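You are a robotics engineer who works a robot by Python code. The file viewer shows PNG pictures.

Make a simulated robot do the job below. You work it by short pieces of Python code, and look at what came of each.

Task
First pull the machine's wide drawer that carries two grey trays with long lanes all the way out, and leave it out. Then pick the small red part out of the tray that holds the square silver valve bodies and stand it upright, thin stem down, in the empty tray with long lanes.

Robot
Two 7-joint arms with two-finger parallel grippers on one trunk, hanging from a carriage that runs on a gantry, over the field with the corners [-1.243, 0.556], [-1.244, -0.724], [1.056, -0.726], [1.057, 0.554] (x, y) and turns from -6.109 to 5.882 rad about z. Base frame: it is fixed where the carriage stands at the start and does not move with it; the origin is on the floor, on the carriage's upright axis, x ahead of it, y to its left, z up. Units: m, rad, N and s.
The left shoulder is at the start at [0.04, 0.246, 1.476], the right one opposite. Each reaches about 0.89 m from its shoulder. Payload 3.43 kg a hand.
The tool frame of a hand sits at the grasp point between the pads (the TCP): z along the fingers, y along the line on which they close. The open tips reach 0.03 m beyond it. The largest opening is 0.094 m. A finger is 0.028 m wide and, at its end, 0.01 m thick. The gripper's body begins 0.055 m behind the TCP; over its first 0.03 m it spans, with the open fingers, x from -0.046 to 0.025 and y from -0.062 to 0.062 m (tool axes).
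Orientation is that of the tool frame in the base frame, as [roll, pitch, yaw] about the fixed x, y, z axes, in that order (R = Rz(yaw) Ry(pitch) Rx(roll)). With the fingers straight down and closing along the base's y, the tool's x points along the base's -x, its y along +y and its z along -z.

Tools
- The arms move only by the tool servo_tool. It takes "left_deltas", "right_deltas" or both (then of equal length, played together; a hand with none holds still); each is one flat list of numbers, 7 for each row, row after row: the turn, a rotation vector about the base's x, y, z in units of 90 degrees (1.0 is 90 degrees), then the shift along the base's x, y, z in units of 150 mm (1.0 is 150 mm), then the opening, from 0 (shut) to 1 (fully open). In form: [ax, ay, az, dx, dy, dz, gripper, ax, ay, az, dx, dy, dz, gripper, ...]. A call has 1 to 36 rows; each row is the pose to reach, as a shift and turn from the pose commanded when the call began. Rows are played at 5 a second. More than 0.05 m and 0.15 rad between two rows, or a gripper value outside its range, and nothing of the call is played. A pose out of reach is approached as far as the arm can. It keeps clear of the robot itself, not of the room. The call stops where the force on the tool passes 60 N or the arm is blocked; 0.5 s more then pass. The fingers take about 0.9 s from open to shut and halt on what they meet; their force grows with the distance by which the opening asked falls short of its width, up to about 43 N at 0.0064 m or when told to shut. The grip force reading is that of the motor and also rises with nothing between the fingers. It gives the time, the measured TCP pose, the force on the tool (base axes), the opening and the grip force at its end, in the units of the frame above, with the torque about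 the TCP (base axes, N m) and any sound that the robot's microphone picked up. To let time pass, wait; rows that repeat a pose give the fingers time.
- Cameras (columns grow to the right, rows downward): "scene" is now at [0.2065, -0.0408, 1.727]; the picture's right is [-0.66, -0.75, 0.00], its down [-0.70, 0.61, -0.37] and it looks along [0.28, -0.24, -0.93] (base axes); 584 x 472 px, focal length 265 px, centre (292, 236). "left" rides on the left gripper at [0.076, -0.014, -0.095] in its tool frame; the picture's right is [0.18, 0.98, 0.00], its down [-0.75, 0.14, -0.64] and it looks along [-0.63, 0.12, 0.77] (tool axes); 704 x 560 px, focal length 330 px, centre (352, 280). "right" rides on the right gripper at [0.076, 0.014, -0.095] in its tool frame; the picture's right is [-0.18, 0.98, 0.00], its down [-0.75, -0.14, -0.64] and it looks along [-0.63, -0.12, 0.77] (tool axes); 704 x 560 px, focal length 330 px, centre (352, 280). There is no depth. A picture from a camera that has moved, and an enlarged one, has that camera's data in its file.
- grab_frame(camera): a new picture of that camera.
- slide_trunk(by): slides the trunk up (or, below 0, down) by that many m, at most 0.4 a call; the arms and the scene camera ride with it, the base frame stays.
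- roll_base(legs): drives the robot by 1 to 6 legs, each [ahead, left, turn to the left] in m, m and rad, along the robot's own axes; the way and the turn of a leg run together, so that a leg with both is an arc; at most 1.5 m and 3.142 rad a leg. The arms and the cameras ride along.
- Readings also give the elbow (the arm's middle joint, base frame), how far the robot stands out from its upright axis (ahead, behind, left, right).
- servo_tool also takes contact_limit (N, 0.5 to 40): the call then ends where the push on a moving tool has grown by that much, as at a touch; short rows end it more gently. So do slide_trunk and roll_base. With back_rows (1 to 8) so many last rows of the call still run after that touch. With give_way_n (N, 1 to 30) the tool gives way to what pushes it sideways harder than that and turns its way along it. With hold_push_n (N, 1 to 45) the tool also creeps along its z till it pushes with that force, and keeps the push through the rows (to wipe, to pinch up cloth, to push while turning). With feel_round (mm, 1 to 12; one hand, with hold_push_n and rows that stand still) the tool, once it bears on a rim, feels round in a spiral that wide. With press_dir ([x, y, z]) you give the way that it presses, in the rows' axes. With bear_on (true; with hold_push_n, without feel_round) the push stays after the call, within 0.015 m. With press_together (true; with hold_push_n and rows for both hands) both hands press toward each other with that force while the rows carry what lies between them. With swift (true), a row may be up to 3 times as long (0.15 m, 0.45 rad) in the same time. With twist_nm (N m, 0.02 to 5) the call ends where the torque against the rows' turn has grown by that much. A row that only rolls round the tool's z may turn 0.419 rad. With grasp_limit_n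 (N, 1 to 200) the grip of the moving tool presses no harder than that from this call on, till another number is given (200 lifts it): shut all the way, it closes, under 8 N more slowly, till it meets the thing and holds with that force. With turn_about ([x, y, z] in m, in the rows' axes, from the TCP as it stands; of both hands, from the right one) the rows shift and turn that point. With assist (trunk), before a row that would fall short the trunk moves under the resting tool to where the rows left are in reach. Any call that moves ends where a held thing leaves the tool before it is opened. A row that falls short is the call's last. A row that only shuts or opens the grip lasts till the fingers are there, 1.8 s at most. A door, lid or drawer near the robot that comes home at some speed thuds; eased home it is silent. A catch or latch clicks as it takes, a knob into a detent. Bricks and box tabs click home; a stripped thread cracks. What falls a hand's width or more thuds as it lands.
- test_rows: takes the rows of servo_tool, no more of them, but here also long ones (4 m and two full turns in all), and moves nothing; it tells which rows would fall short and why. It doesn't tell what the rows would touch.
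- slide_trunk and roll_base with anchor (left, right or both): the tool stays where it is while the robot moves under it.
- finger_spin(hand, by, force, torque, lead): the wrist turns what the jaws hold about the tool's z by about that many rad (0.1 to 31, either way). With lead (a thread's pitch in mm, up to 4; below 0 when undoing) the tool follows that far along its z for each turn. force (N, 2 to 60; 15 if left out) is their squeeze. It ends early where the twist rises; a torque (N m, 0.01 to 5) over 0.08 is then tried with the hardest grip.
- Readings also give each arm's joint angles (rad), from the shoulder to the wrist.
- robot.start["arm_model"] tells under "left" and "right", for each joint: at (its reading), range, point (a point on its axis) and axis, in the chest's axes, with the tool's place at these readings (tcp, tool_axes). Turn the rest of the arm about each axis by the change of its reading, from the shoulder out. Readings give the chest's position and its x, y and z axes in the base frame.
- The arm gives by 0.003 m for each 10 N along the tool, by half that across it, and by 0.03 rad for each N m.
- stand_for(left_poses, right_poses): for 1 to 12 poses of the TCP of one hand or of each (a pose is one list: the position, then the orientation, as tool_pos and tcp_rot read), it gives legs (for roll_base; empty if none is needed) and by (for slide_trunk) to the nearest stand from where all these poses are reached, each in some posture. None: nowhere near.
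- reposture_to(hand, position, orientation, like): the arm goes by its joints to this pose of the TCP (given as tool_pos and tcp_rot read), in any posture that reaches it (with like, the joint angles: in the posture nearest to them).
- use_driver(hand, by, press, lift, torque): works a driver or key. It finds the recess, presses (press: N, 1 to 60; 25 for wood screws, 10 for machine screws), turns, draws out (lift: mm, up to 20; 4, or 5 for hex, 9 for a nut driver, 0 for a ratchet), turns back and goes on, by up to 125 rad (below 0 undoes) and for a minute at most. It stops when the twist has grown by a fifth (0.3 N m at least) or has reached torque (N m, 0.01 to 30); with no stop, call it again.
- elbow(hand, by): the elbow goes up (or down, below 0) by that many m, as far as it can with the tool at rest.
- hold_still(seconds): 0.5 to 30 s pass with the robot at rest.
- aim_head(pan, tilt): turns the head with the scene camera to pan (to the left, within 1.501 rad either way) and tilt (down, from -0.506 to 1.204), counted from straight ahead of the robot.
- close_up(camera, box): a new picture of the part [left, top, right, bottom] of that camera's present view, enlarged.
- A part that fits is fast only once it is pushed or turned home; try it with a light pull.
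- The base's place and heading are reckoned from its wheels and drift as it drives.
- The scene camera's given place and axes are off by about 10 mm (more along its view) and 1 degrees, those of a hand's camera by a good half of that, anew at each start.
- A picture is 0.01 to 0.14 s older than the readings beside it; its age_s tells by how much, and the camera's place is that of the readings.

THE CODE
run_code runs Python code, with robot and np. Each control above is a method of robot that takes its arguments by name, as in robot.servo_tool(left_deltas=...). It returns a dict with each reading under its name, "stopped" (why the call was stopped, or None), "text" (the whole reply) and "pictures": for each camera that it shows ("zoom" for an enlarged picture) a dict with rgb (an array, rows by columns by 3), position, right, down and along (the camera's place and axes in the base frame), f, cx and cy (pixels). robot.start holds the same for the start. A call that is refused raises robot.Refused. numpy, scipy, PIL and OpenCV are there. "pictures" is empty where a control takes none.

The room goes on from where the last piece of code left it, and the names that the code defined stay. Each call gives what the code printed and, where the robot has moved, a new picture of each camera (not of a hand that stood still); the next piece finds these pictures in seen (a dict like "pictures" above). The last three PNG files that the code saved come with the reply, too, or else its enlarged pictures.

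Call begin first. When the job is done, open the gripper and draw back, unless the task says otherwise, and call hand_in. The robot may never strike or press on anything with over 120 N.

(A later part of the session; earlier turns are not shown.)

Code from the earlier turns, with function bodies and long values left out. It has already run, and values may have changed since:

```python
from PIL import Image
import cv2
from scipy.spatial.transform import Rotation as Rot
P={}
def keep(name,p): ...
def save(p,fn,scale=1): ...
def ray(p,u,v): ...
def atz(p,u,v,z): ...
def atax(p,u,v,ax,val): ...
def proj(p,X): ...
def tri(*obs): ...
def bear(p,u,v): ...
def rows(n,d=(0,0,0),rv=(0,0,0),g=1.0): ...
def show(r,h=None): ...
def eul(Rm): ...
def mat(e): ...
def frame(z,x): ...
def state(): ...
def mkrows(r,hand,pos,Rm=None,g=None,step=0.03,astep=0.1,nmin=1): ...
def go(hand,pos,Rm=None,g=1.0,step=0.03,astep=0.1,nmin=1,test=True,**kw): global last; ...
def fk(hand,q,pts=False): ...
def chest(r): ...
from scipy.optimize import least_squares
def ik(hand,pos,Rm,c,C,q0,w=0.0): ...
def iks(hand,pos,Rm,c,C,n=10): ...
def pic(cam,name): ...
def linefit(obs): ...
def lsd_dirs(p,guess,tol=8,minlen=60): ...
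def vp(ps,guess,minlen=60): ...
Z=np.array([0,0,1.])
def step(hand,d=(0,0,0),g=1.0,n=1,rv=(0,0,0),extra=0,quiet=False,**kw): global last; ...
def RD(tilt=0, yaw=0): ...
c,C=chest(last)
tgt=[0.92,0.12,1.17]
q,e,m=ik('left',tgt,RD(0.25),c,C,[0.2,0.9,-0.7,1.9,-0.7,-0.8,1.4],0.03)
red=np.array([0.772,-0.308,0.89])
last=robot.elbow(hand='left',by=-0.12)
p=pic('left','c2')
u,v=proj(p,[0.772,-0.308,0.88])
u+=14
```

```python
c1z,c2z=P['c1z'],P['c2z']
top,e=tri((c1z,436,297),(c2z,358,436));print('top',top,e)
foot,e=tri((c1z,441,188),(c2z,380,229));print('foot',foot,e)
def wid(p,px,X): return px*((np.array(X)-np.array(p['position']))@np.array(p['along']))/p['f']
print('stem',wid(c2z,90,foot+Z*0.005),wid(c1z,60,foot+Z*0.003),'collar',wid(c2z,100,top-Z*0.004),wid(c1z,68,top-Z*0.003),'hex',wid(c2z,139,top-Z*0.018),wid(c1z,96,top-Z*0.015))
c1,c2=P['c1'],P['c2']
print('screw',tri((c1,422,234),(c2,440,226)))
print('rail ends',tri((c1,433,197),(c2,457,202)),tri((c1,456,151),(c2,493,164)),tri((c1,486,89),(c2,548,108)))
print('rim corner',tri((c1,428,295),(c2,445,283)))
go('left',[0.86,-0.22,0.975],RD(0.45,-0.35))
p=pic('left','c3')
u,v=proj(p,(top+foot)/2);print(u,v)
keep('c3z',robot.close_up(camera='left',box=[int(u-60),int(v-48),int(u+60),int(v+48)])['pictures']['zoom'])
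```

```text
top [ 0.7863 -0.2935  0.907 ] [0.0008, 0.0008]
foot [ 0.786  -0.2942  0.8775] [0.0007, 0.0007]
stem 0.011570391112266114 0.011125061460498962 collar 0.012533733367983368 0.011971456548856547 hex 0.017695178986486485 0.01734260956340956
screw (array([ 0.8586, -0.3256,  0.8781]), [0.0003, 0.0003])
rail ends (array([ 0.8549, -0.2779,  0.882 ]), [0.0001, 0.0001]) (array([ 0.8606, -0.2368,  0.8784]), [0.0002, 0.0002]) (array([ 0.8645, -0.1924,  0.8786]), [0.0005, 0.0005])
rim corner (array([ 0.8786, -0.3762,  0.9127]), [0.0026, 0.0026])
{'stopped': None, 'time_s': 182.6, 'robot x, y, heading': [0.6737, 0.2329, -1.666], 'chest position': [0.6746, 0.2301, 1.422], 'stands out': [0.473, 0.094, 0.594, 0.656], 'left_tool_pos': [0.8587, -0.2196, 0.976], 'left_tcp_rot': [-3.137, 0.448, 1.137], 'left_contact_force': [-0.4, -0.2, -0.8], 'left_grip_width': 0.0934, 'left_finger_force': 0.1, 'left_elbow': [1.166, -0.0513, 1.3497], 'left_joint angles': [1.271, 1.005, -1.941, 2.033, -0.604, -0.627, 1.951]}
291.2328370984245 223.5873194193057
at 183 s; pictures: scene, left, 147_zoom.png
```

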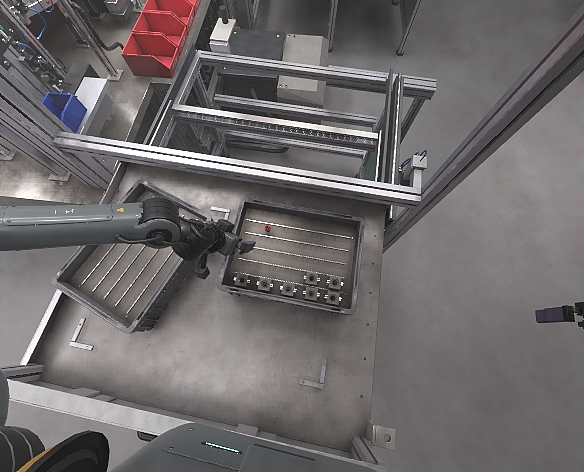

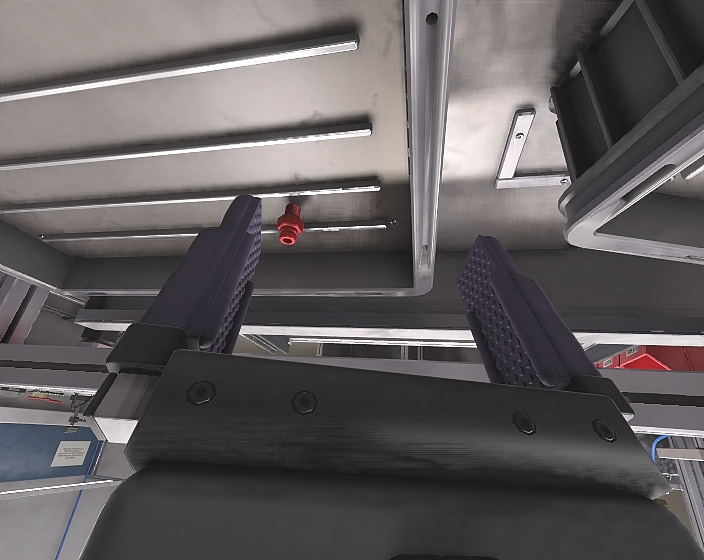

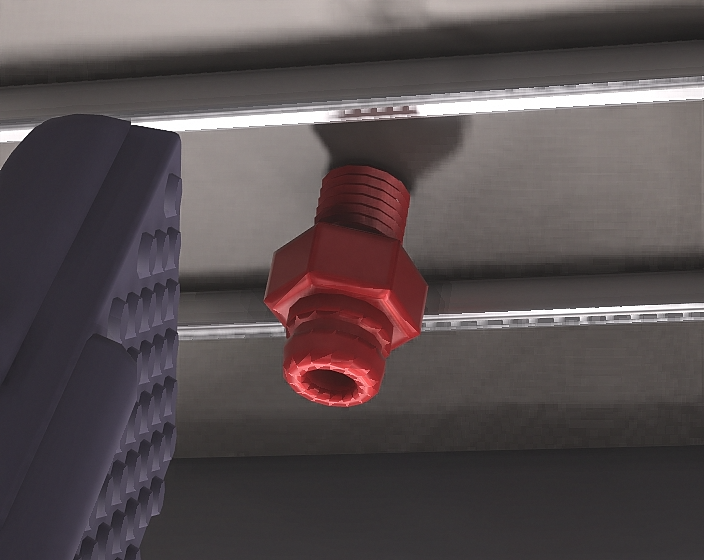

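```python
views=[]
def snap(name):
    r=robot.grab_frame(camera='left');p=keep(name,r['pictures']['left'])
    u,v=proj(p,[0.786,-0.294,0.895])
    if 60<u<644 and 48<v<512:
        keep(name+'z',robot.close_up(camera='left',box=[int(u-60),int(v-48),int(u+60),int(v+48)])['pictures']['zoom'])
    views.append(name);return p
snap('v0')
for i,(pos,t,y) in enumerate([([0.86,-0.25,0.99],0.2,-0.8),([0.79,-0.27,0.99],0.0,-0.3),([0.75,-0.25,0.97],0.15,0.1),([0.786,-0.28,0.97],0.05,0.0)]):
    if go('left',pos,RD(t,y)) is not None: snap('v%d'%(i+1))
W=np.concatenate([np.asarray(P[n]['rgb'])[:400] for n in views[1:]],0).astype(np.uint8)
Image.fromarray(W).save('w.png')
```

```text
{'stopped': None, 'time_s': 184.4, 'robot x, y, heading': [0.6737, 0.2329, -1.666], 'chest position': [0.6747, 0.2301, 1.422], 'stands out': [0.515, 0.094, 0.561, 0.656], 'left_tool_pos': [0.8613, -0.2506, 0.9894], 'left_tcp_rot': [3.141, 0.199, 0.693], 'left_contact_force': [-0.2, 0.7, 0.1], 'left_grip_width': 0.0934, 'left_finger_force': 0.0, 'left_elbow': [1.1281, -0.0963, 1.3757], 'left_joint angles': [1.429, 0.852, -1.943, 1.819, -0.925, -0.23, 1.682]}
{'stopped': None, 'time_s': 186.0, 'robot x, y, heading': [0.6737, 0.2329, -1.666], 'chest position': [0.6747, 0.23, 1.4221], 'stands out': [0.554, 0.094, 0.464, 0.656], 'left_tool_pos': [0.7885, -0.269, 0.9887], 'left_tcp_rot': [-3.139, 0.004, 1.189], 'left_contact_force': [0.7, -0.3, 0.3], 'left_grip_width': 0.0934, 'left_finger_force': 0.0, 'left_elbow': [1.0237, -0.1491, 1.3612], 'left_joint angles': [1.401, 0.511, -1.848, 1.545, -1.204, -0.138, 2.311]}
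{'stopped': None, 'time_s': 188.1, 'robot x, y, heading': [0.6737, 0.2329, -1.666], 'chest position': [0.6744, 0.2316, 1.4192], 'stands out': [0.518, 0.094, 0.446, 0.656], 'left_tool_pos': [0.7508, -0.2488, 0.9725], 'left_tcp_rot': [3.139, 0.146, 1.583], 'left_contact_force': [-0.3, 0.1, -0.6], 'left_grip_width': 0.0934, 'left_finger_force': 0.1, 'left_elbow': [1.0111, -0.1467, 1.3377], 'left_joint angles': [1.328, 0.466, -1.82, 1.641, -1.182, -0.379, 2.826]}
{'stopped': None, 'time_s': 189.0, 'robot x, y, heading': [0.6737, 0.2329, -1.666], 'chest position': [0.6743, 0.2317, 1.4192], 'stands out': [0.559, 0.094, 0.462, 0.656], 'left_tool_pos': [0.7871, -0.2811, 0.9697], 'left_tcp_rot': [-3.137, 0.049, 1.492], 'left_contact_force': [-0.8, 0.0, 0.3], 'left_grip_width': 0.0934, 'left_finger_force': 0.0, 'left_elbow': [1.0248, -0.1471, 1.343], 'left_joint angles': [1.346, 0.506, -1.817, 1.497, -1.169, -0.209, 2.562]}
at 189 s; pictures: scene, left, w.png
```

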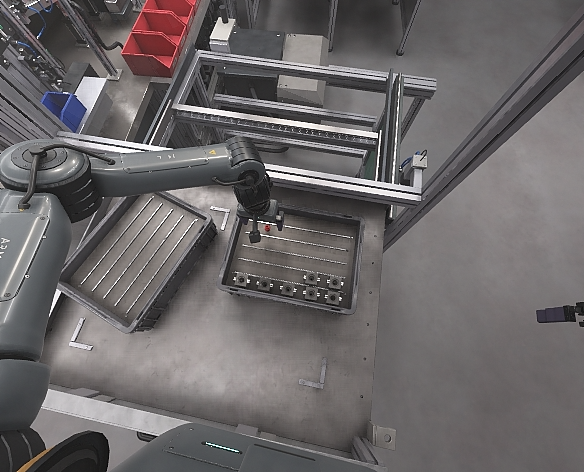

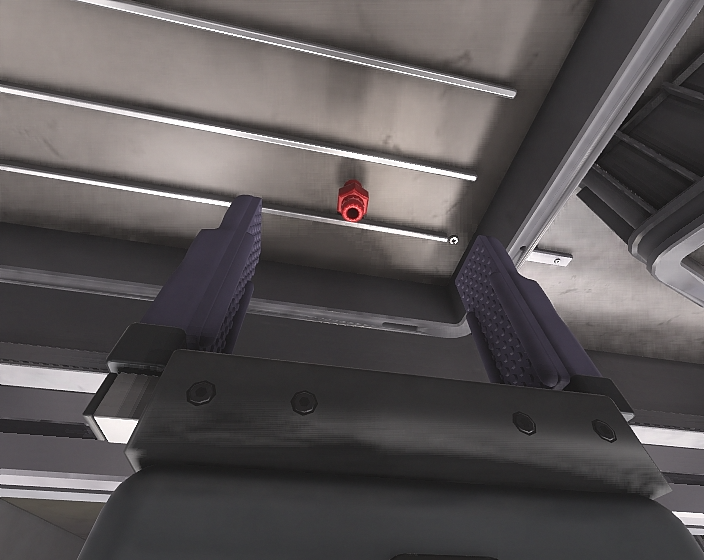

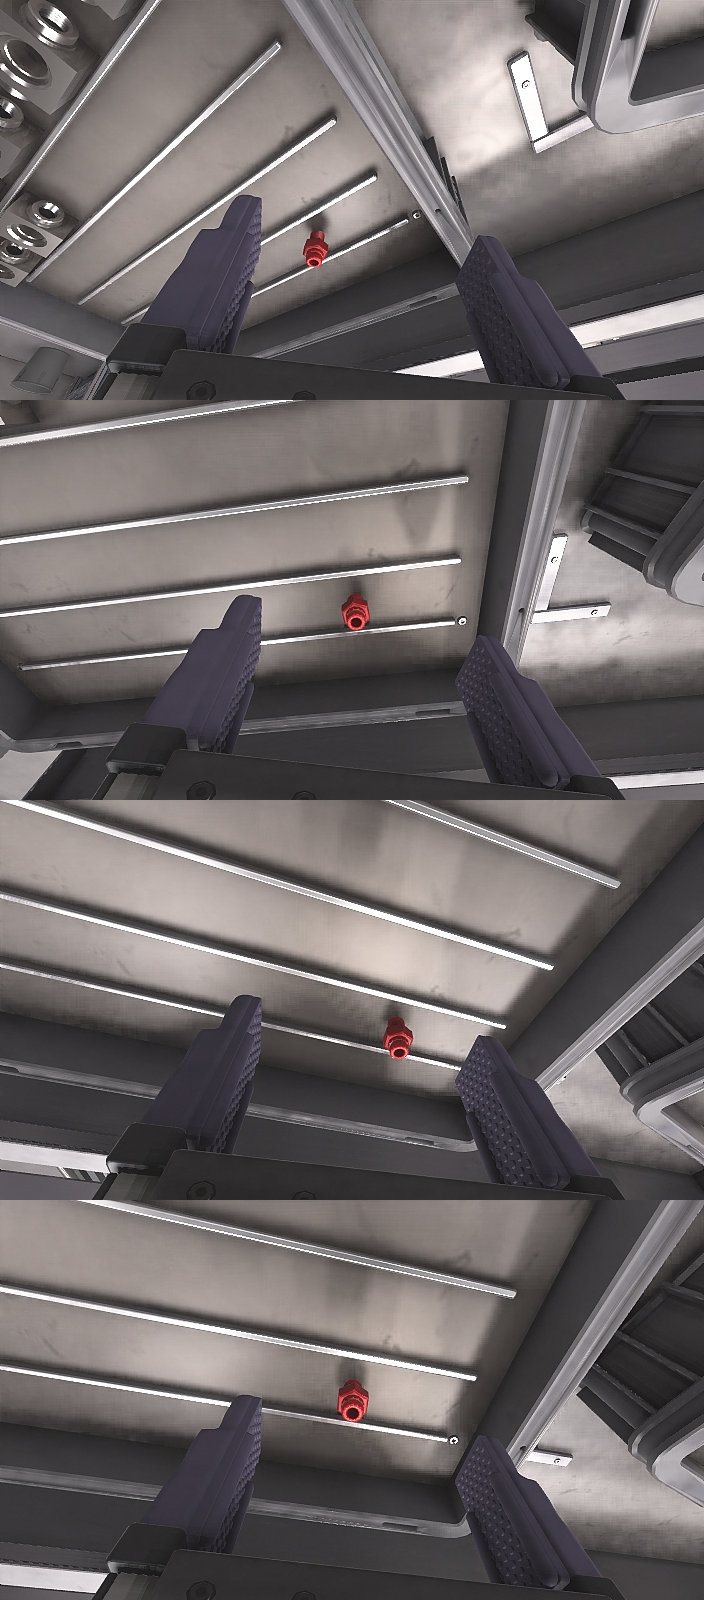

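```python
obs={'c1':dict(red=(348.9,223.3),s=(422,234),r1=(433,197),r2=(456,151),r3=(486,89),Lb=(515,235),fs=(27,171)),
'c2':dict(red=(355.0,230.3),s=(440,226),r1=(457,202),r2=(493,164),r3=(548,108)),
'v0':dict(red=(287.9,240.1),s=(394,222),r1=(380,186),r2=(371,126),r3=(358,42),La=(520,136),Lb=(564,181)),
'v1':dict(red=(314,262),s=(417,215),r1=(376,177),r2=(335,121),r3=(280,46),La=(526,84)),
'v2':dict(red=(356,221),s=(462,221),r1=(460,161),r2=(467,79),La=(555,160),Lb=(595,211),fs=(20,267)),
'v3':dict(red=(399,252),r1=(505,226),r2=(553,167),r3=(619,85)),
'v4':dict(red=(353,213),s=(454,240),r1=(476,178),r2=(516,94),Lb=(557,261))}
def camR(p): return np.column_stack([p['right'],p['down'],p['along']])
# nominal camera in the tool frame, from the current reading
pv=P['v4'];Rt=mat(last['left_tcp_rot']);T=np.array(last['left_tool_pos'])
Rc_t=Rt.T@camR(pv);pc_t=Rt.T@(np.array(pv['position'])-T);print(pc_t.round(4),Rc_t.round(3))
def fix(p,x=None):
    x=CAL if x is None else x
    Rc=camR(p);R2=Rc@Rot.from_rotvec(x[3:6]).as_matrix()
    q=dict(p);q['position']=np.array(p['position'])+Rc@x[:3];q['right'],q['down'],q['along']=R2.T
    return q
ptool=dict(position=pc_t,right=Rc_t[:,0],down=Rc_t[:,1],along=Rc_t[:,2],f=pv['f'],cx=pv['cx'],cy=pv['cy'])
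names=sorted({k for o in obs.values() for k in o})
X0=[tri(*[(P[v],*o[k]) for v,o in obs.items() if k in o])[0] for k in names]
fing=[(-0.0467,(261,198)),(0.0467,(479,236)),(-0.033,(294,204)),(0.033,(450,231))]
def res(x):
    r=[];Xs=x[8:].reshape(-1,3)
    for v,o in obs.items():
        q=fix(P[v],x)
        for k,uv in o.items(): r+=list((proj(q,Xs[names.index(k)])-uv)/1.0)
    q=fix(ptool,x)
    for y,uv in fing: r+=list((proj(q,[x[6],y,x[7]])-uv)/1.0)
    r+=list(x[:3]/0.005)+list(x[3:6]/0.01)+[(x[6]-0.009)/0.004,(x[7]-0.03)/0.001]
    return np.array(r)
sol=least_squares(res,np.r_[np.zeros(6),0.009,0.03,np.ravel(X0)],loss='soft_l1')
CAL=sol.x[:6];print('cal',CAL.round(4),'tool',(Rc_t@CAL[:3]).round(4),sol.x[6:8].round(4),'rms',np.sqrt(np.mean(res(sol.x)**2)))
cov=np.linalg.inv(sol.jac.T@sol.jac);sd=np.sqrt(np.diag(cov));print(sd[:8].round(4))
for i,k in enumerate(names): print(k,sol.x[8+3*i:11+3*i].round(4),sd[8+3*i:11+3*i].round(4))
print('foot',tri((fix(c1z),441,188),(fix(c2z),380,229),(fix(P['c3z']),366,192)))
print('top',tri((fix(c1z),436,297),(fix(c2z),358,436),(fix(P['c3z']),334,382)))
save(P['v4z'],'a.png');save(P['v2z'],'b.png')
```

```text
[ 0.0771 -0.0142 -0.0953] [[ 0.181 -0.754 -0.632]
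 [ 0.983  0.139  0.116]
 [ 0.001 -0.642  0.766]]
cal [-0.009  -0.0027  0.0014  0.0168  0.017  -0.0077] tool [-0.0005 -0.0091  0.0028] [0.0136 0.0302] rms 1.14372197710571
[0.0008 0.0012 0.0011 0.0053 0.0043 0.0044 0.001  0.0009]
La [ 0.95   -0.3176  0.7997] [0.0012 0.0014 0.0019]
Lb [ 0.9979 -0.3773  0.7976] [0.0019 0.0024 0.0024]
fs [ 0.516  -0.2949  0.8757] [0.0033 0.0022 0.0027]
r1 [ 0.8491 -0.272   0.8779] [0.0008 0.0008 0.0011]
r2 [ 0.8521 -0.2283  0.8782] [0.0008 0.0008 0.0011]
r3 [ 0.8548 -0.1857  0.8787] [0.0009 0.0009 0.0009]
red [ 0.7809 -0.2891  0.9019] [0.0005 0.0008 0.0012]
s [ 0.8527 -0.3172  0.8743] [0.0007 0.0009 0.0013]
foot (array([ 0.7804, -0.2901,  0.8726]), [0.001, 0.0013, 0.0003])
top (array([ 0.7808, -0.2907,  0.9013]), [0.0011, 0.0014, 0.0004])
at 189 s; pictures: a.png, b.png
```

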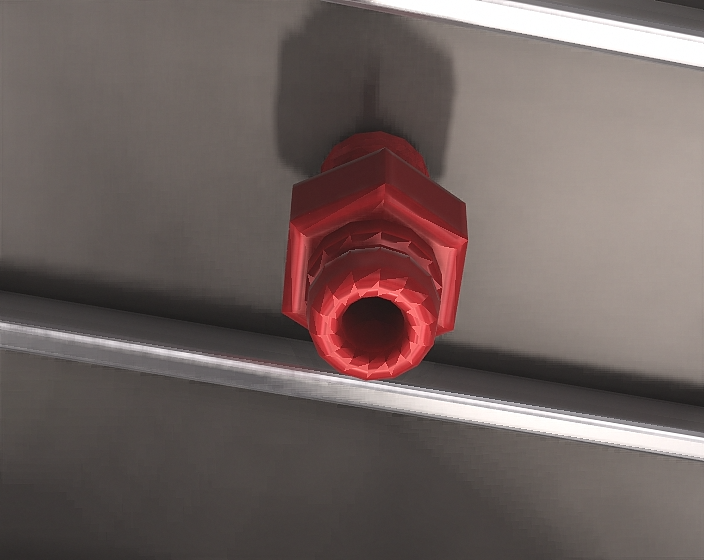

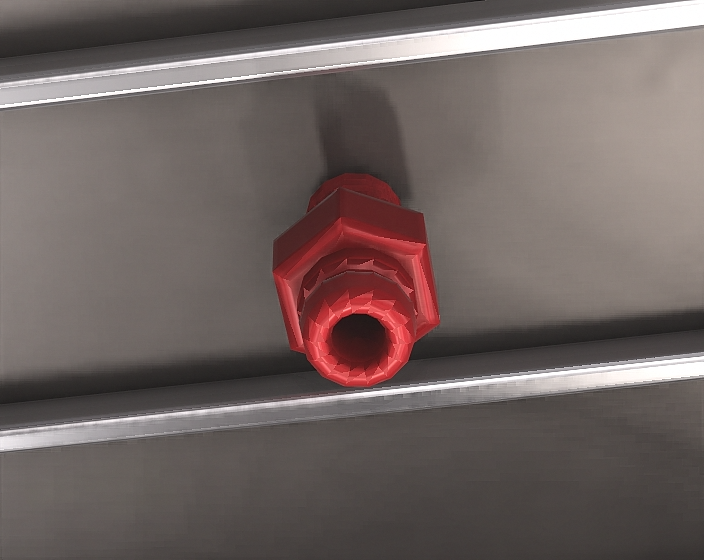

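```python
q=fix(P['v4z'])
for a,b in (((290,225),(283,312)),((467,240),(453,327))):
    A=atz(q,*a,0.892);B=atz(q,*b,0.892);d=A-B;print(A.round(4),B.round(4),np.degrees(np.arctan2(d[1],d[0])))
q=fix(P['v2z'])
for a,b in (((274,270),(292,347)),((428,243),(439,322))):
    A=atz(q,*a,0.892);B=atz(q,*b,0.892);d=A-B;print(A.round(4),B.round(4),np.degrees(np.arctan2(d[1],d[0])))
go('left',[0.80,-0.24,1.02],RD(0.05,0.0))
go('left',[1.16,-0.10,1.02],RD(0.05,-0.3));save(pic('left','e1'),'e1.png')
go('left',[1.22,-0.12,1.0],RD(0.1,-0.65));save(pic('left','e2'),'e2.png')
```

```text
[ 0.7724 -0.2851  0.892 ] [ 0.7726 -0.2944  0.892 ] 91.07780264719045
[ 0.7892 -0.2846  0.892 ] [ 0.7893 -0.294   0.892 ] 90.41885994739351
[ 0.7727 -0.2846  0.892 ] [ 0.7728 -0.2942  0.892 ] 90.56214726495135
[ 0.7896 -0.2845  0.892 ] [ 0.7894 -0.2941  0.892 ] 88.65945090567861
{'stopped': None, 'time_s': 190.0, 'robot x, y, heading': [0.6737, 0.2329, -1.666], 'chest position': [0.6744, 0.2315, 1.4192], 'stands out': [0.517, 0.094, 0.49, 0.656], 'left_tool_pos': [0.7996, -0.2391, 1.0203], 'left_tcp_rot': [3.137, 0.051, 1.49], 'left_contact_force': [0.1, 0.2, 0.6], 'left_grip_width': 0.0934, 'left_finger_force': 0.2, 'left_elbow': [1.0614, -0.1364, 1.3701], 'left_joint angles': [1.419, 0.614, -1.789, 1.768, -1.276, -0.229, 2.723]}
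{'stopped': None, 'time_s': 193.0, 'robot x, y, heading': [0.6737, 0.2329, -1.666], 'chest position': [0.6743, 0.2302, 1.4163], 'stands out': [0.418, 0.094, 0.65, 0.656], 'left_tool_pos': [1.1591, -0.0964, 1.0193], 'left_tcp_rot': [3.14, 0.052, 1.185], 'left_contact_force': [-0.2, -0.7, 0.4], 'left_grip_width': 0.0934, 'left_finger_force': 0.1, 'left_elbow': [1.2554, 0.1539, 1.4157], 'left_joint angles': [1.316, 1.707, -1.806, 2.007, -1.056, -0.168, 1.527]}
{'stopped': None, 'time_s': 194.2, 'robot x, y, heading': [0.6737, 0.2329, -1.666], 'chest position': [0.6744, 0.2304, 1.4163], 'stands out': [0.418, 0.094, 0.641, 0.656], 'left_tool_pos': [1.2211, -0.1223, 1.0], 'left_tcp_rot': [-3.139, 0.102, 0.838], 'left_contact_force': [0.4, 0.0, -0.3], 'left_grip_width': 0.0934, 'left_finger_force': 0.0, 'left_elbow': [1.2527, 0.142, 1.4116], 'left_joint angles': [1.264, 1.672, -1.806, 1.749, -0.948, -0.002, 0.986]}
at 194 s; pictures: scene, left, e1.png, e2.png
```

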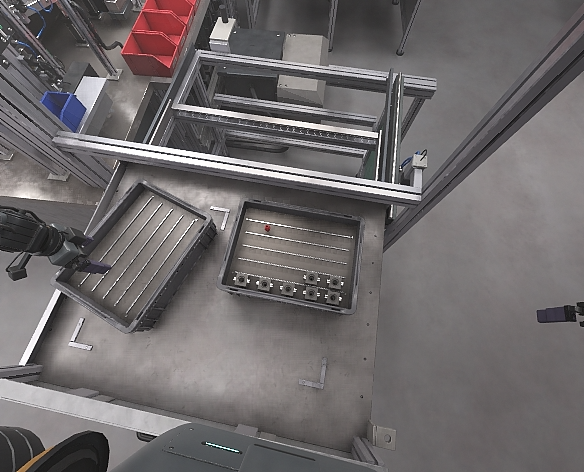

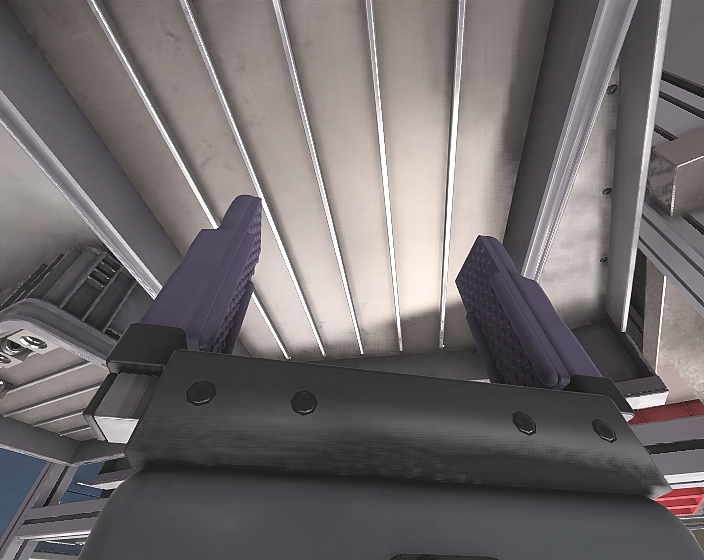

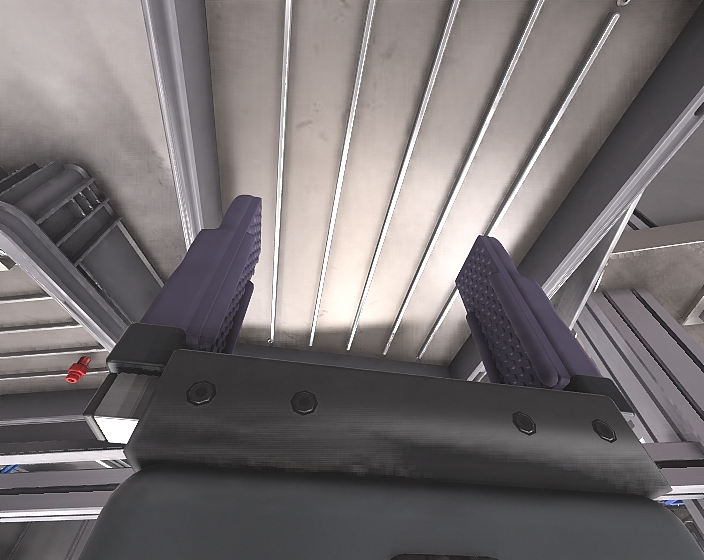

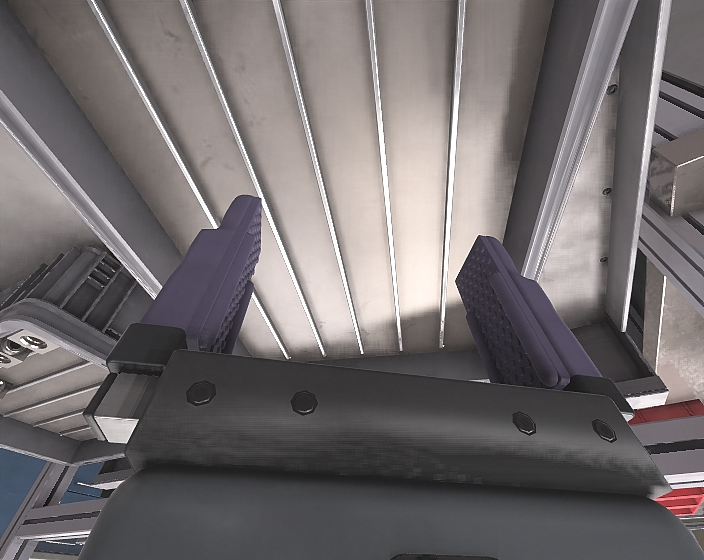

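```python
e1,e2=fix(P['e1']),fix(P['e2'])
E1=[((288,5),(274,339)),((372,5),(311,345)),((456,5),(348,349)),((539,5),(385,353)),((617,15),(419,357))]
E2=[((97,5),(289,357)),((187,5),(324,355)),((278,5),(361,353)),((370,5),(400,351)),((462,5),(442,347))]
rails=[]
for a,b in zip(E1,E2):
    end,e=tri((e1,*a[1]),(e2,*b[1]))
    N,D=linefit([(e1,*a),(e2,*b)])
    s_=np.linalg.solve(N[:,[0,2]],D-N[:,1]*(-0.15))
    A=atz(e2,*b[0],0.878);B=atz(e2,*b[1],0.878);d=A-B
    A1=atz(e1,*a[0],0.878);B1=atz(e1,*a[1],0.878)
    rails.append((A,B))
    print(end,e,'at y=-.15',s_.round(4),'dir',np.degrees(np.arctan2(d[1],d[0])).round(1),A.round(3),B.round(3),A1.round(3),B1.round(3))
```

```text
[ 1.0262 -0.2912  0.875 ] [0.0005, 0.0005] at y=-.15 [1.0804 0.8747] dir 68.9 [1.142 0.004 0.878] [ 1.029 -0.288  0.878] [ 1.133 -0.016  0.878] [ 1.028 -0.287  0.878]
[ 1.0654 -0.306   0.877 ] [0.0002, 0.0002] at y=-.15 [1.127  0.8768] dir 68.4 [ 1.18  -0.018  0.878] [ 1.067 -0.304  0.878] [ 1.177 -0.024  0.878] [ 1.066 -0.305  0.878]
[ 1.1057 -0.3197  0.8787] [0.0003, 0.0003] at y=-.15 [1.1736 0.8782] dir 68.2 [ 1.218 -0.04   0.878] [ 1.105 -0.321  0.878] [ 1.221 -0.033  0.878] [ 1.106 -0.32   0.878]
[ 1.1467 -0.3325  0.8812] [0.0008, 0.0008] at y=-.15 [1.2203 0.8785] dir 68.1 [ 1.256 -0.062  0.878] [ 1.145 -0.339  0.878] [ 1.264 -0.041  0.878] [ 1.146 -0.336  0.878]
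[ 1.1856 -0.3612  0.8719] [0.0008, 0.0008] at y=-.15 [1.2677 0.8767] dir 68.6 [ 1.293 -0.084  0.878] [ 1.188 -0.353  0.878] [ 1.306 -0.053  0.878] [ 1.185 -0.351  0.878]
at 194 s; pictures: none, as the robot has not moved
```

```python
red=np.array([0.7808,-0.2897,0.8725])
RG=RD(0,0.086)
go('left',[1.0,-0.18,1.02],RD(0,-0.2),g=0.5)
go('left',[red[0],red[1],1.0],RG,g=0.5)
go('left',[red[0],red[1],0.95],RG,g=0.5,step=0.01)
def toolview(name,box=None):
    p=pic('left',name);u,v=proj(fix(ptool),[0,0,0.025])
    box=box or [int(u-90),int(v-72),int(u+90),int(v+72)]
    z=keep(name+'z',robot.close_up(camera='left',box=box)['pictures']['zoom'])
    return z
z=toolview('g1',[275,150,455,294])
def overlay(z,pts,fn='o.png'):
    im=np.asarray(z['rgb']).astype(np.uint8).copy();q=fix(z)
    for X,col in pts:
        u,v=proj(q,X);cv2.drawMarker(im,(int(round(u)),int(round(v))),col,cv2.MARKER_CROSS,10,1)
    Image.fromarray(im).save(fn)
T=np.array(last['left_tool_pos']);Rt=mat(last['left_tcp_rot']);w=last['left_grip_width']
overlay(z,[(red+Z*0.029,(0,255,0)),(red,(0,255,0))]+[(T+Rt@np.array([sx*0.0136,sy*w/2,0.0302]),(255,255,0)) for sx in (-1,1) for sy in (-1,1)])
```

```text
{'stopped': None, 'time_s': 196.2, 'robot x, y, heading': [0.6737, 0.2329, -1.666], 'chest position': [0.6743, 0.2317, 1.4223], 'stands out': [0.453, 0.094, 0.623, 0.656], 'left_tool_pos': [0.9996, -0.1819, 1.0201], 'left_tcp_rot': [3.14, -0.004, 1.289], 'left_contact_force': [0.1, 0.7, -0.7], 'left_grip_width': 0.047, 'left_finger_force': 0.1, 'left_elbow': [1.2048, -0.0061, 1.374], 'left_joint angles': [1.304, 1.196, -1.691, 1.969, -1.269, -0.23, 2.129]}
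{'stopped': None, 'time_s': 198.5, 'robot x, y, heading': [0.6737, 0.2329, -1.666], 'chest position': [0.6743, 0.2315, 1.4191], 'stands out': [0.577, 0.094, 0.453, 0.656], 'left_tool_pos': [0.7826, -0.2884, 1.0011], 'left_tcp_rot': [3.14, 0.002, 1.578], 'left_contact_force': [0.1, 0.9, 0.2], 'left_grip_width': 0.047, 'left_finger_force': 0.1, 'left_elbow': [1.0158, -0.1524, 1.3514], 'left_joint angles': [1.363, 0.485, -1.73, 1.457, -1.295, -0.157, 2.639]}
{'stopped': None, 'time_s': 200.1, 'robot x, y, heading': [0.6737, 0.2329, -1.666], 'chest position': [0.674, 0.2316, 1.4191], 'stands out': [0.58, 0.094, 0.439, 0.656], 'left_tool_pos': [0.7794, -0.2913, 0.9484], 'left_tcp_rot': [-3.141, 0.002, 1.574], 'left_contact_force': [-0.5, 0.5, 0.1], 'left_grip_width': 0.047, 'left_finger_force': 0.1, 'left_elbow': [1.001, -0.1434, 1.3202], 'left_joint angles': [1.278, 0.438, -1.759, 1.339, -1.203, -0.19, 2.562]}
at 200 s; pictures: scene, left, o.png
```

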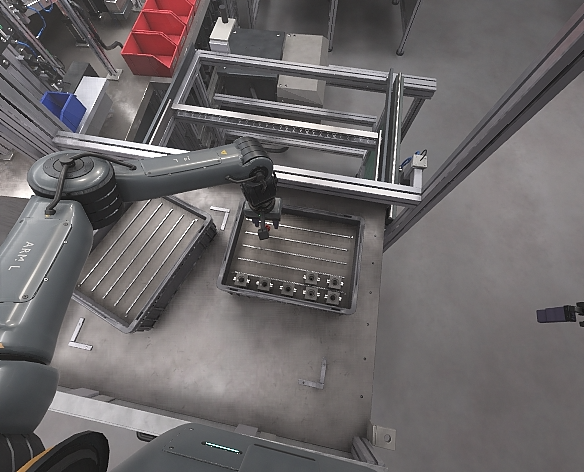

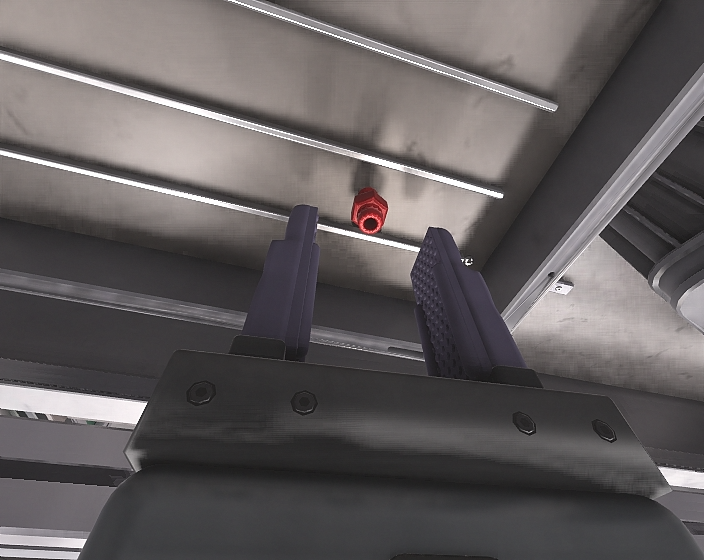

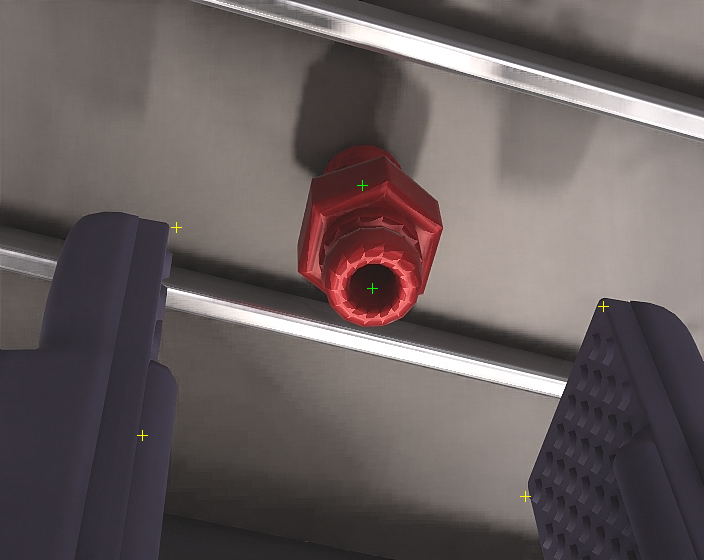

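```python
go('left',[red[0],red[1],0.922],RG,g=0.5,step=0.005,contact_limit=3)
go('left',[red[0],red[1],0.9085],RG,g=0.5,step=0.003,contact_limit=3)
def look(name):
    z=toolview(name,[275,170,455,314])
    T=np.array(last['left_tool_pos']);Rt=mat(last['left_tcp_rot']);w=last['left_grip_width']
    overlay(z,[(red+Z*0.029,(0,255,0)),(red,(0,255,0))]+[(T+Rt@np.array([sx*0.0136,sy*w/2,0.0302]),(255,255,0)) for sx in (-1,1) for sy in (-1,1)]+[(T+Rt@np.array([0,0,0.007]),(0,255,255))])
    return z
z=look('g2')
```

```text
{'stopped': None, 'time_s': 201.8, 'robot x, y, heading': [0.6737, 0.2329, -1.666], 'chest position': [0.6749, 0.2298, 1.4168], 'stands out': [0.58, 0.094, 0.433, 0.656], 'left_tool_pos': [0.7811, -0.2895, 0.9217], 'left_tcp_rot': [-3.139, -0.005, 1.576], 'left_contact_force': [-0.5, 0.3, 1.0], 'left_grip_width': 0.047, 'left_finger_force': 0.1, 'left_elbow': [0.9932, -0.1457, 1.3084], 'left_joint angles': [1.253, 0.412, -1.805, 1.279, -1.145, -0.171, 2.536]}
{'stopped': None, 'time_s': 203.2, 'robot x, y, heading': [0.6737, 0.2329, -1.666], 'chest position': [0.6749, 0.2298, 1.4168], 'stands out': [0.578, 0.094, 0.43, 0.656], 'left_tool_pos': [0.7814, -0.2887, 0.91], 'left_tcp_rot': [3.141, 0.003, 1.579], 'left_contact_force': [0.0, -0.7, 0.5], 'left_grip_width': 0.047, 'left_finger_force': 0.1, 'left_elbow': [0.9869, -0.1428, 1.3029], 'left_joint angles': [1.232, 0.401, -1.81, 1.255, -1.121, -0.187, 2.522]}
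at 203 s; pictures: scene, left, o.png
```

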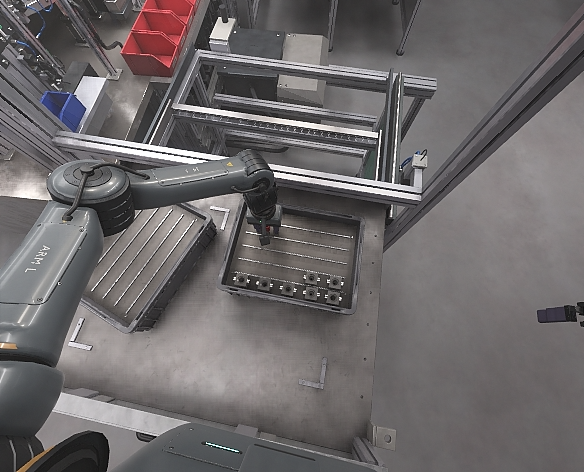

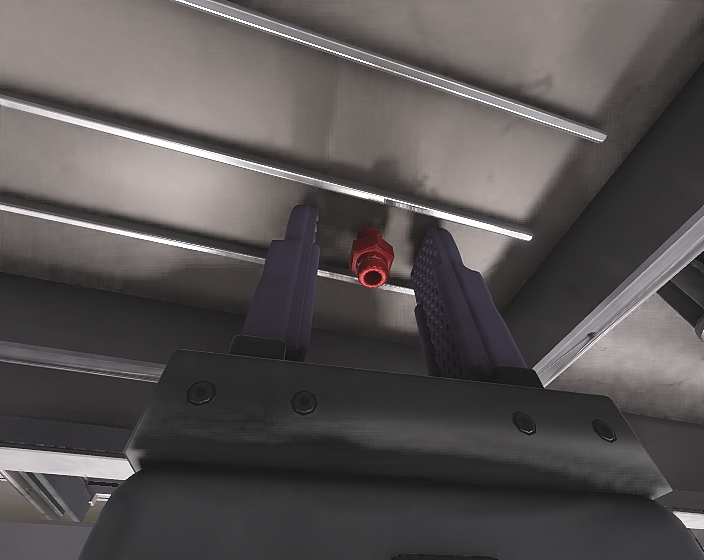

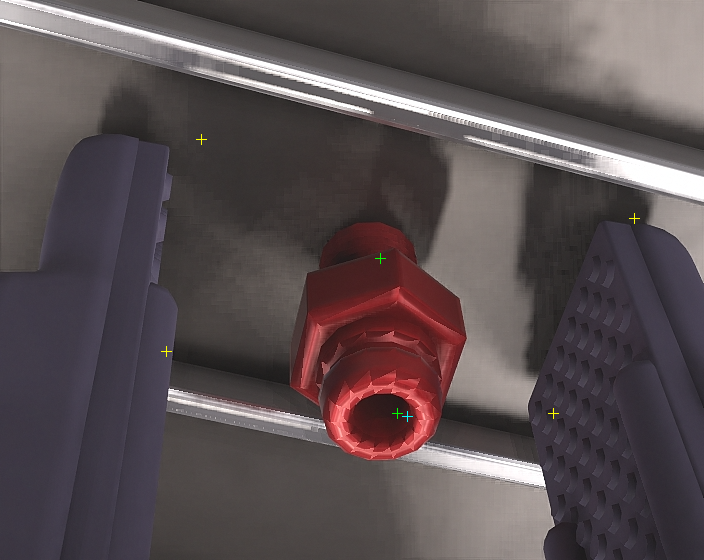

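```python
def toolcam(z):
    q=fix(ptool);q=dict(q);q['f']=z['f'];q['cx']=z['cx'];q['cy']=z['cy'];return q
q=toolcam(z)
print('finger corners',[proj(q,[sx*0.0136,sy*0.0235,0.0302]).round() for sx in (1,-1) for sy in (-1,1)])
print('part top in tool',atz(q,382,418,0.0085).round(4),'foot',atz(q,368,262,0.0375).round(4))
s_=state();show(s_,'left')
```

```text
finger corners [array([172., 148.]), array([599., 224.]), array([140., 355.]), array([523., 415.])]
part top in tool [-0.0007  0.0014  0.0085] foot [-0.0003  0.0012  0.0375]
{'stopped': None, 'time_s': 203.7, 'robot x, y, heading': [0.6737, 0.2329, -1.666], 'chest position': [0.6749, 0.2298, 1.4168], 'stands out': [0.578, 0.094, 0.43, 0.656], 'left_tool_pos': [0.7813, -0.2885, 0.9099], 'left_tcp_rot': [-3.141, 0.003, 1.579], 'left_contact_force': [-0.2, -0.2, -0.2], 'left_grip_width': 0.047, 'left_finger_force': 0.1, 'left_elbow': [0.9869, -0.1428, 1.3029], 'left_joint angles': [1.232, 0.401, -1.81, 1.255, -1.121, -0.187, 2.522]}
at 204 s; pictures: scene
```

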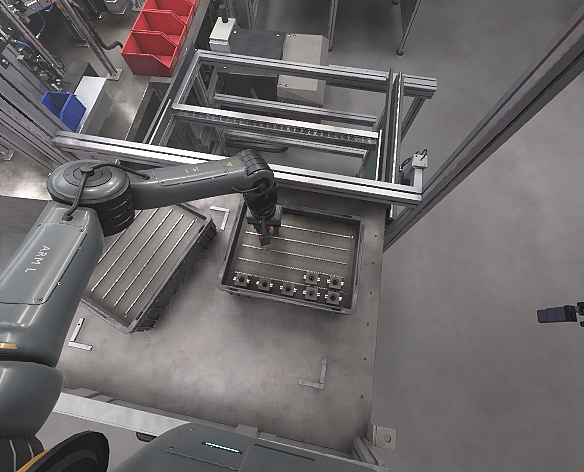

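```python
step('left',(0.0011,0,-0.002),g=0.5,n=2,extra=1)
step('left',g=0.026/0.094,extra=3)
def look2(name):
    z=toolview(name,[300,185,440,297]);q=toolcam(z);w=last['left_grip_width']
    im=np.asarray(z['rgb']).astype(np.uint8).copy()
    for X,col in [([sx*0.0136,sy*w/2,0.0302],(255,255,0)) for sx in (-1,1) for sy in (-1,1)]+[([0,0,0.0065],(0,255,255)),([0,0,0.0355],(0,255,0))]:
        u,v=proj(q,X);cv2.drawMarker(im,(int(round(u)),int(round(v))),col,cv2.MARKER_CROSS,10,1)
    Image.fromarray(im).save('o.png');return z
z=look2('g3')
```

```text
{'stopped': None, 'time_s': 204.4, 'robot x, y, heading': [0.6737, 0.2329, -1.666], 'chest position': [0.675, 0.2298, 1.4168], 'stands out': [0.578, 0.094, 0.43, 0.656], 'left_tool_pos': [0.7813, -0.2893, 0.9067], 'left_tcp_rot': [-3.141, 0.004, 1.576], 'left_contact_force': [0.0, 0.0, -0.2], 'left_grip_width': 0.047, 'left_finger_force': 0.0, 'left_elbow': [0.994, -0.1389, 1.3011], 'left_joint angles': [1.229, 0.401, -1.812, 1.251, -1.115, -0.187, 2.517]}
{'stopped': None, 'time_s': 205.8, 'robot x, y, heading': [0.6737, 0.2329, -1.666], 'chest position': [0.6749, 0.2298, 1.4168], 'stands out': [0.578, 0.094, 0.43, 0.656], 'left_tool_pos': [0.7813, -0.2893, 0.9066], 'left_tcp_rot': [-3.141, 0.004, 1.576], 'left_contact_force': [0.1, 0.1, -0.3], 'left_grip_width': 0.0261, 'left_finger_force': 0.1, 'left_elbow': [0.994, -0.1389, 1.3011], 'left_joint angles': [1.229, 0.401, -1.812, 1.251, -1.115, -0.187, 2.517]}
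at 206 s; pictures: scene, left, o.png
```

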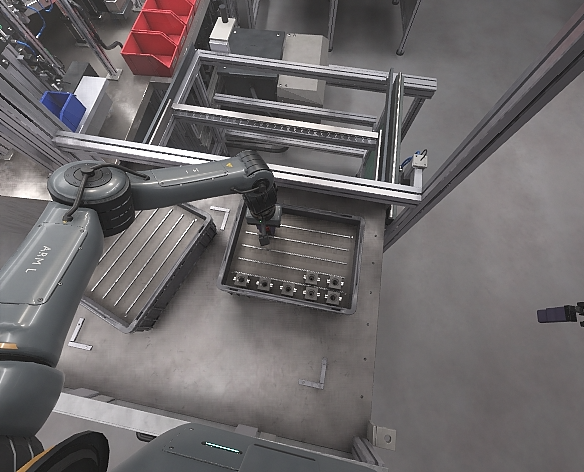

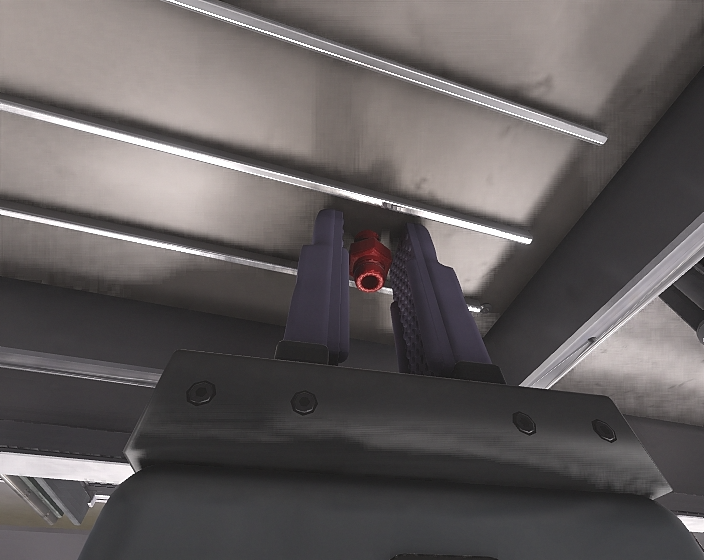

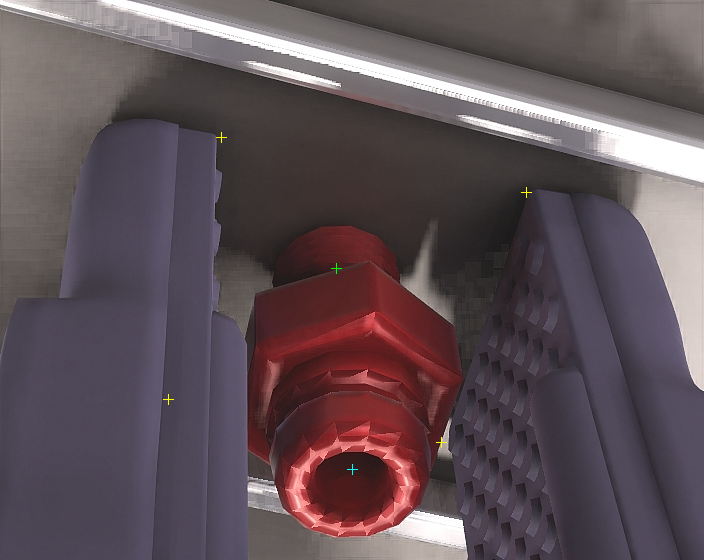

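```python
step('left',g=0.0,extra=6,grasp_limit_n=15)
print(last['text'])
grasp_T=np.array(last['left_tool_pos']);grasp_R=mat(last['left_tcp_rot'])
z=look2('g4')
```

```text
{'stopped': None, 'time_s': 208.4, 'robot x, y, heading': [0.6737, 0.2329, -1.666], 'chest position': [0.6749, 0.2298, 1.4168], 'stands out': [0.578, 0.094, 0.43, 0.656], 'left_tool_pos': [0.7813, -0.2893, 0.9066], 'left_tcp_rot': [-3.141, 0.004, 1.576], 'left_contact_force': [-0.7, 0.8, -0.9], 'left_grip_width': 0.016, 'left_finger_force': 13.0, 'left_elbow': [0.994, -0.1389, 1.3011], 'left_joint angles': [1.229, 0.401, -1.812, 1.251, -1.115, -0.187, 2.517]}
time_s: 208.4
left_tool_pos: [0.7813, -0.2893, 0.9066]
left_tcp_rot: [-3.141, 0.004, 1.576]
left_contact_force: [-0.7, 0.8, -0.9]
left_mean force: [0.02, 0.1, 0.18]
left_ft_torque: [-0.04, -0.01, 0.0]
left_grip_width: 0.016
left_finger_force: 13.0
left_joint angles: [1.229, 0.401, -1.812, 1.251, -1.115, -0.187, 2.517]
left_elbow: [0.994, -0.1389, 1.3011]
right_tool_pos: [0.0473, -0.0834, 1.0485]
right_tcp_rot: [3.141, 0.0, 1.474]
right_contact_force: [0.4, 0.2, 0.2]
right_mean force: [-0.07, 0.14, -0.08]
right_ft_torque: [0.01, 0.01, -0.01]
right_grip_width: 0.0939
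right_finger_force: 0.0
right_joint angles: [0.609, 1.445, -0.81, 1.513, -1.368, -0.093, 1.587]
right_elbow: [0.089, 0.1893, 1.3767]
left joints allow a turn about the tool's z of: [5.934, -0.698]
trunk travel left (down, up): [-0.571, 0.21]
robot x, y, heading: [0.6737, 0.2329, -1.666]
stands out: [0.578, 0.094, 0.43, 0.656]
chest position: [0.6749, 0.2298, 1.4168]
chest axes: [[-0.0948, -0.9955, 0.0], [0.9955, -0.0948, 0.0], [0.0, 0.0, 1.0]]
head pan, tilt: [0.202, 1.201]
at 208 s; pictures: scene, left, o.png
```

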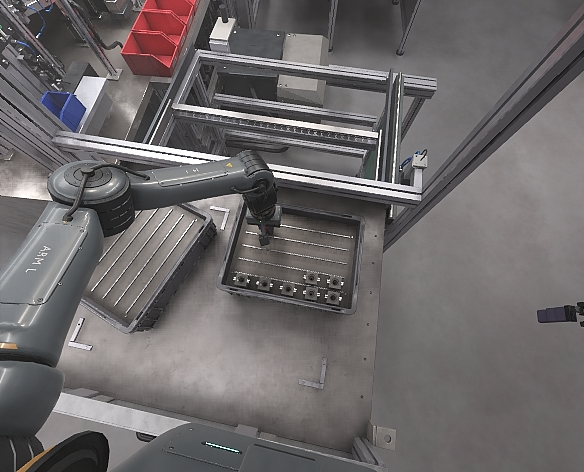

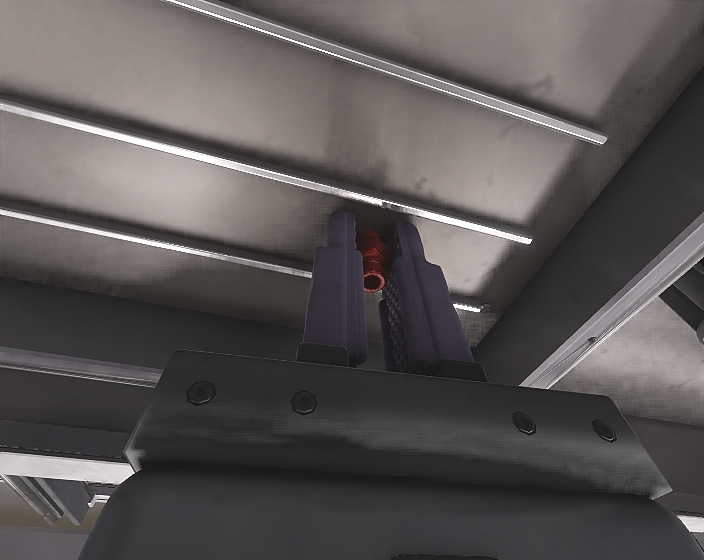

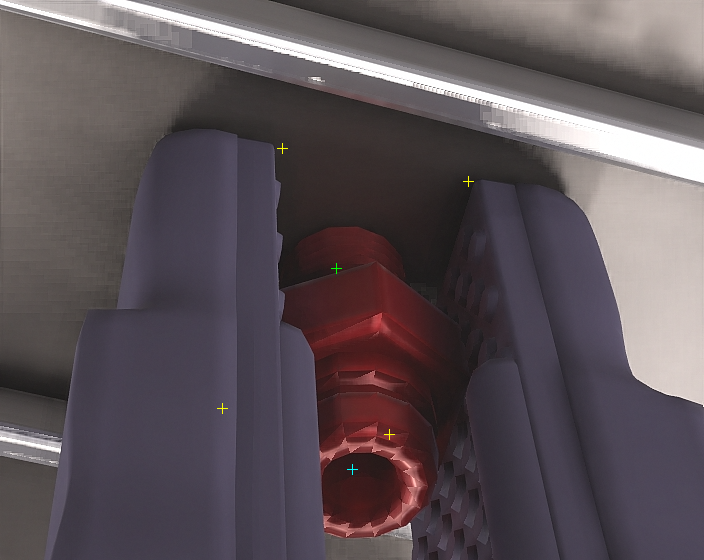

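```python
step('left',(0,0,0.02),g=0.0,n=5)
step('left',(0.0,0.02,0.08),g=0.0,n=8)
z=look2('g5')
```

```text
{'stopped': None, 'time_s': 209.9, 'robot x, y, heading': [0.6737, 0.2329, -1.666], 'chest position': [0.6749, 0.2298, 1.4168], 'stands out': [0.578, 0.094, 0.437, 0.656], 'left_tool_pos': [0.7816, -0.288, 0.927], 'left_tcp_rot': [-3.141, 0.004, 1.576], 'left_contact_force': [0.8, 0.5, -0.4], 'left_grip_width': 0.016, 'left_finger_force': 12.5, 'left_elbow': [0.9974, -0.1431, 1.3092], 'left_joint angles': [1.255, 0.426, -1.789, 1.307, -1.157, -0.19, 2.545]}
{'stopped': None, 'time_s': 211.9, 'robot x, y, heading': [0.6737, 0.2329, -1.666], 'chest position': [0.6749, 0.2298, 1.4163], 'stands out': [0.557, 0.094, 0.462, 0.656], 'left_tool_pos': [0.782, -0.2668, 1.0076], 'left_tcp_rot': [-3.141, 0.004, 1.576], 'left_contact_force': [-0.2, -0.5, -0.4], 'left_grip_width': 0.016, 'left_finger_force': 12.3, 'left_elbow': [1.0244, -0.1444, 1.3509], 'left_joint angles': [1.368, 0.522, -1.724, 1.569, -1.314, -0.178, 2.71]}
at 212 s; pictures: scene, left, o.png
```

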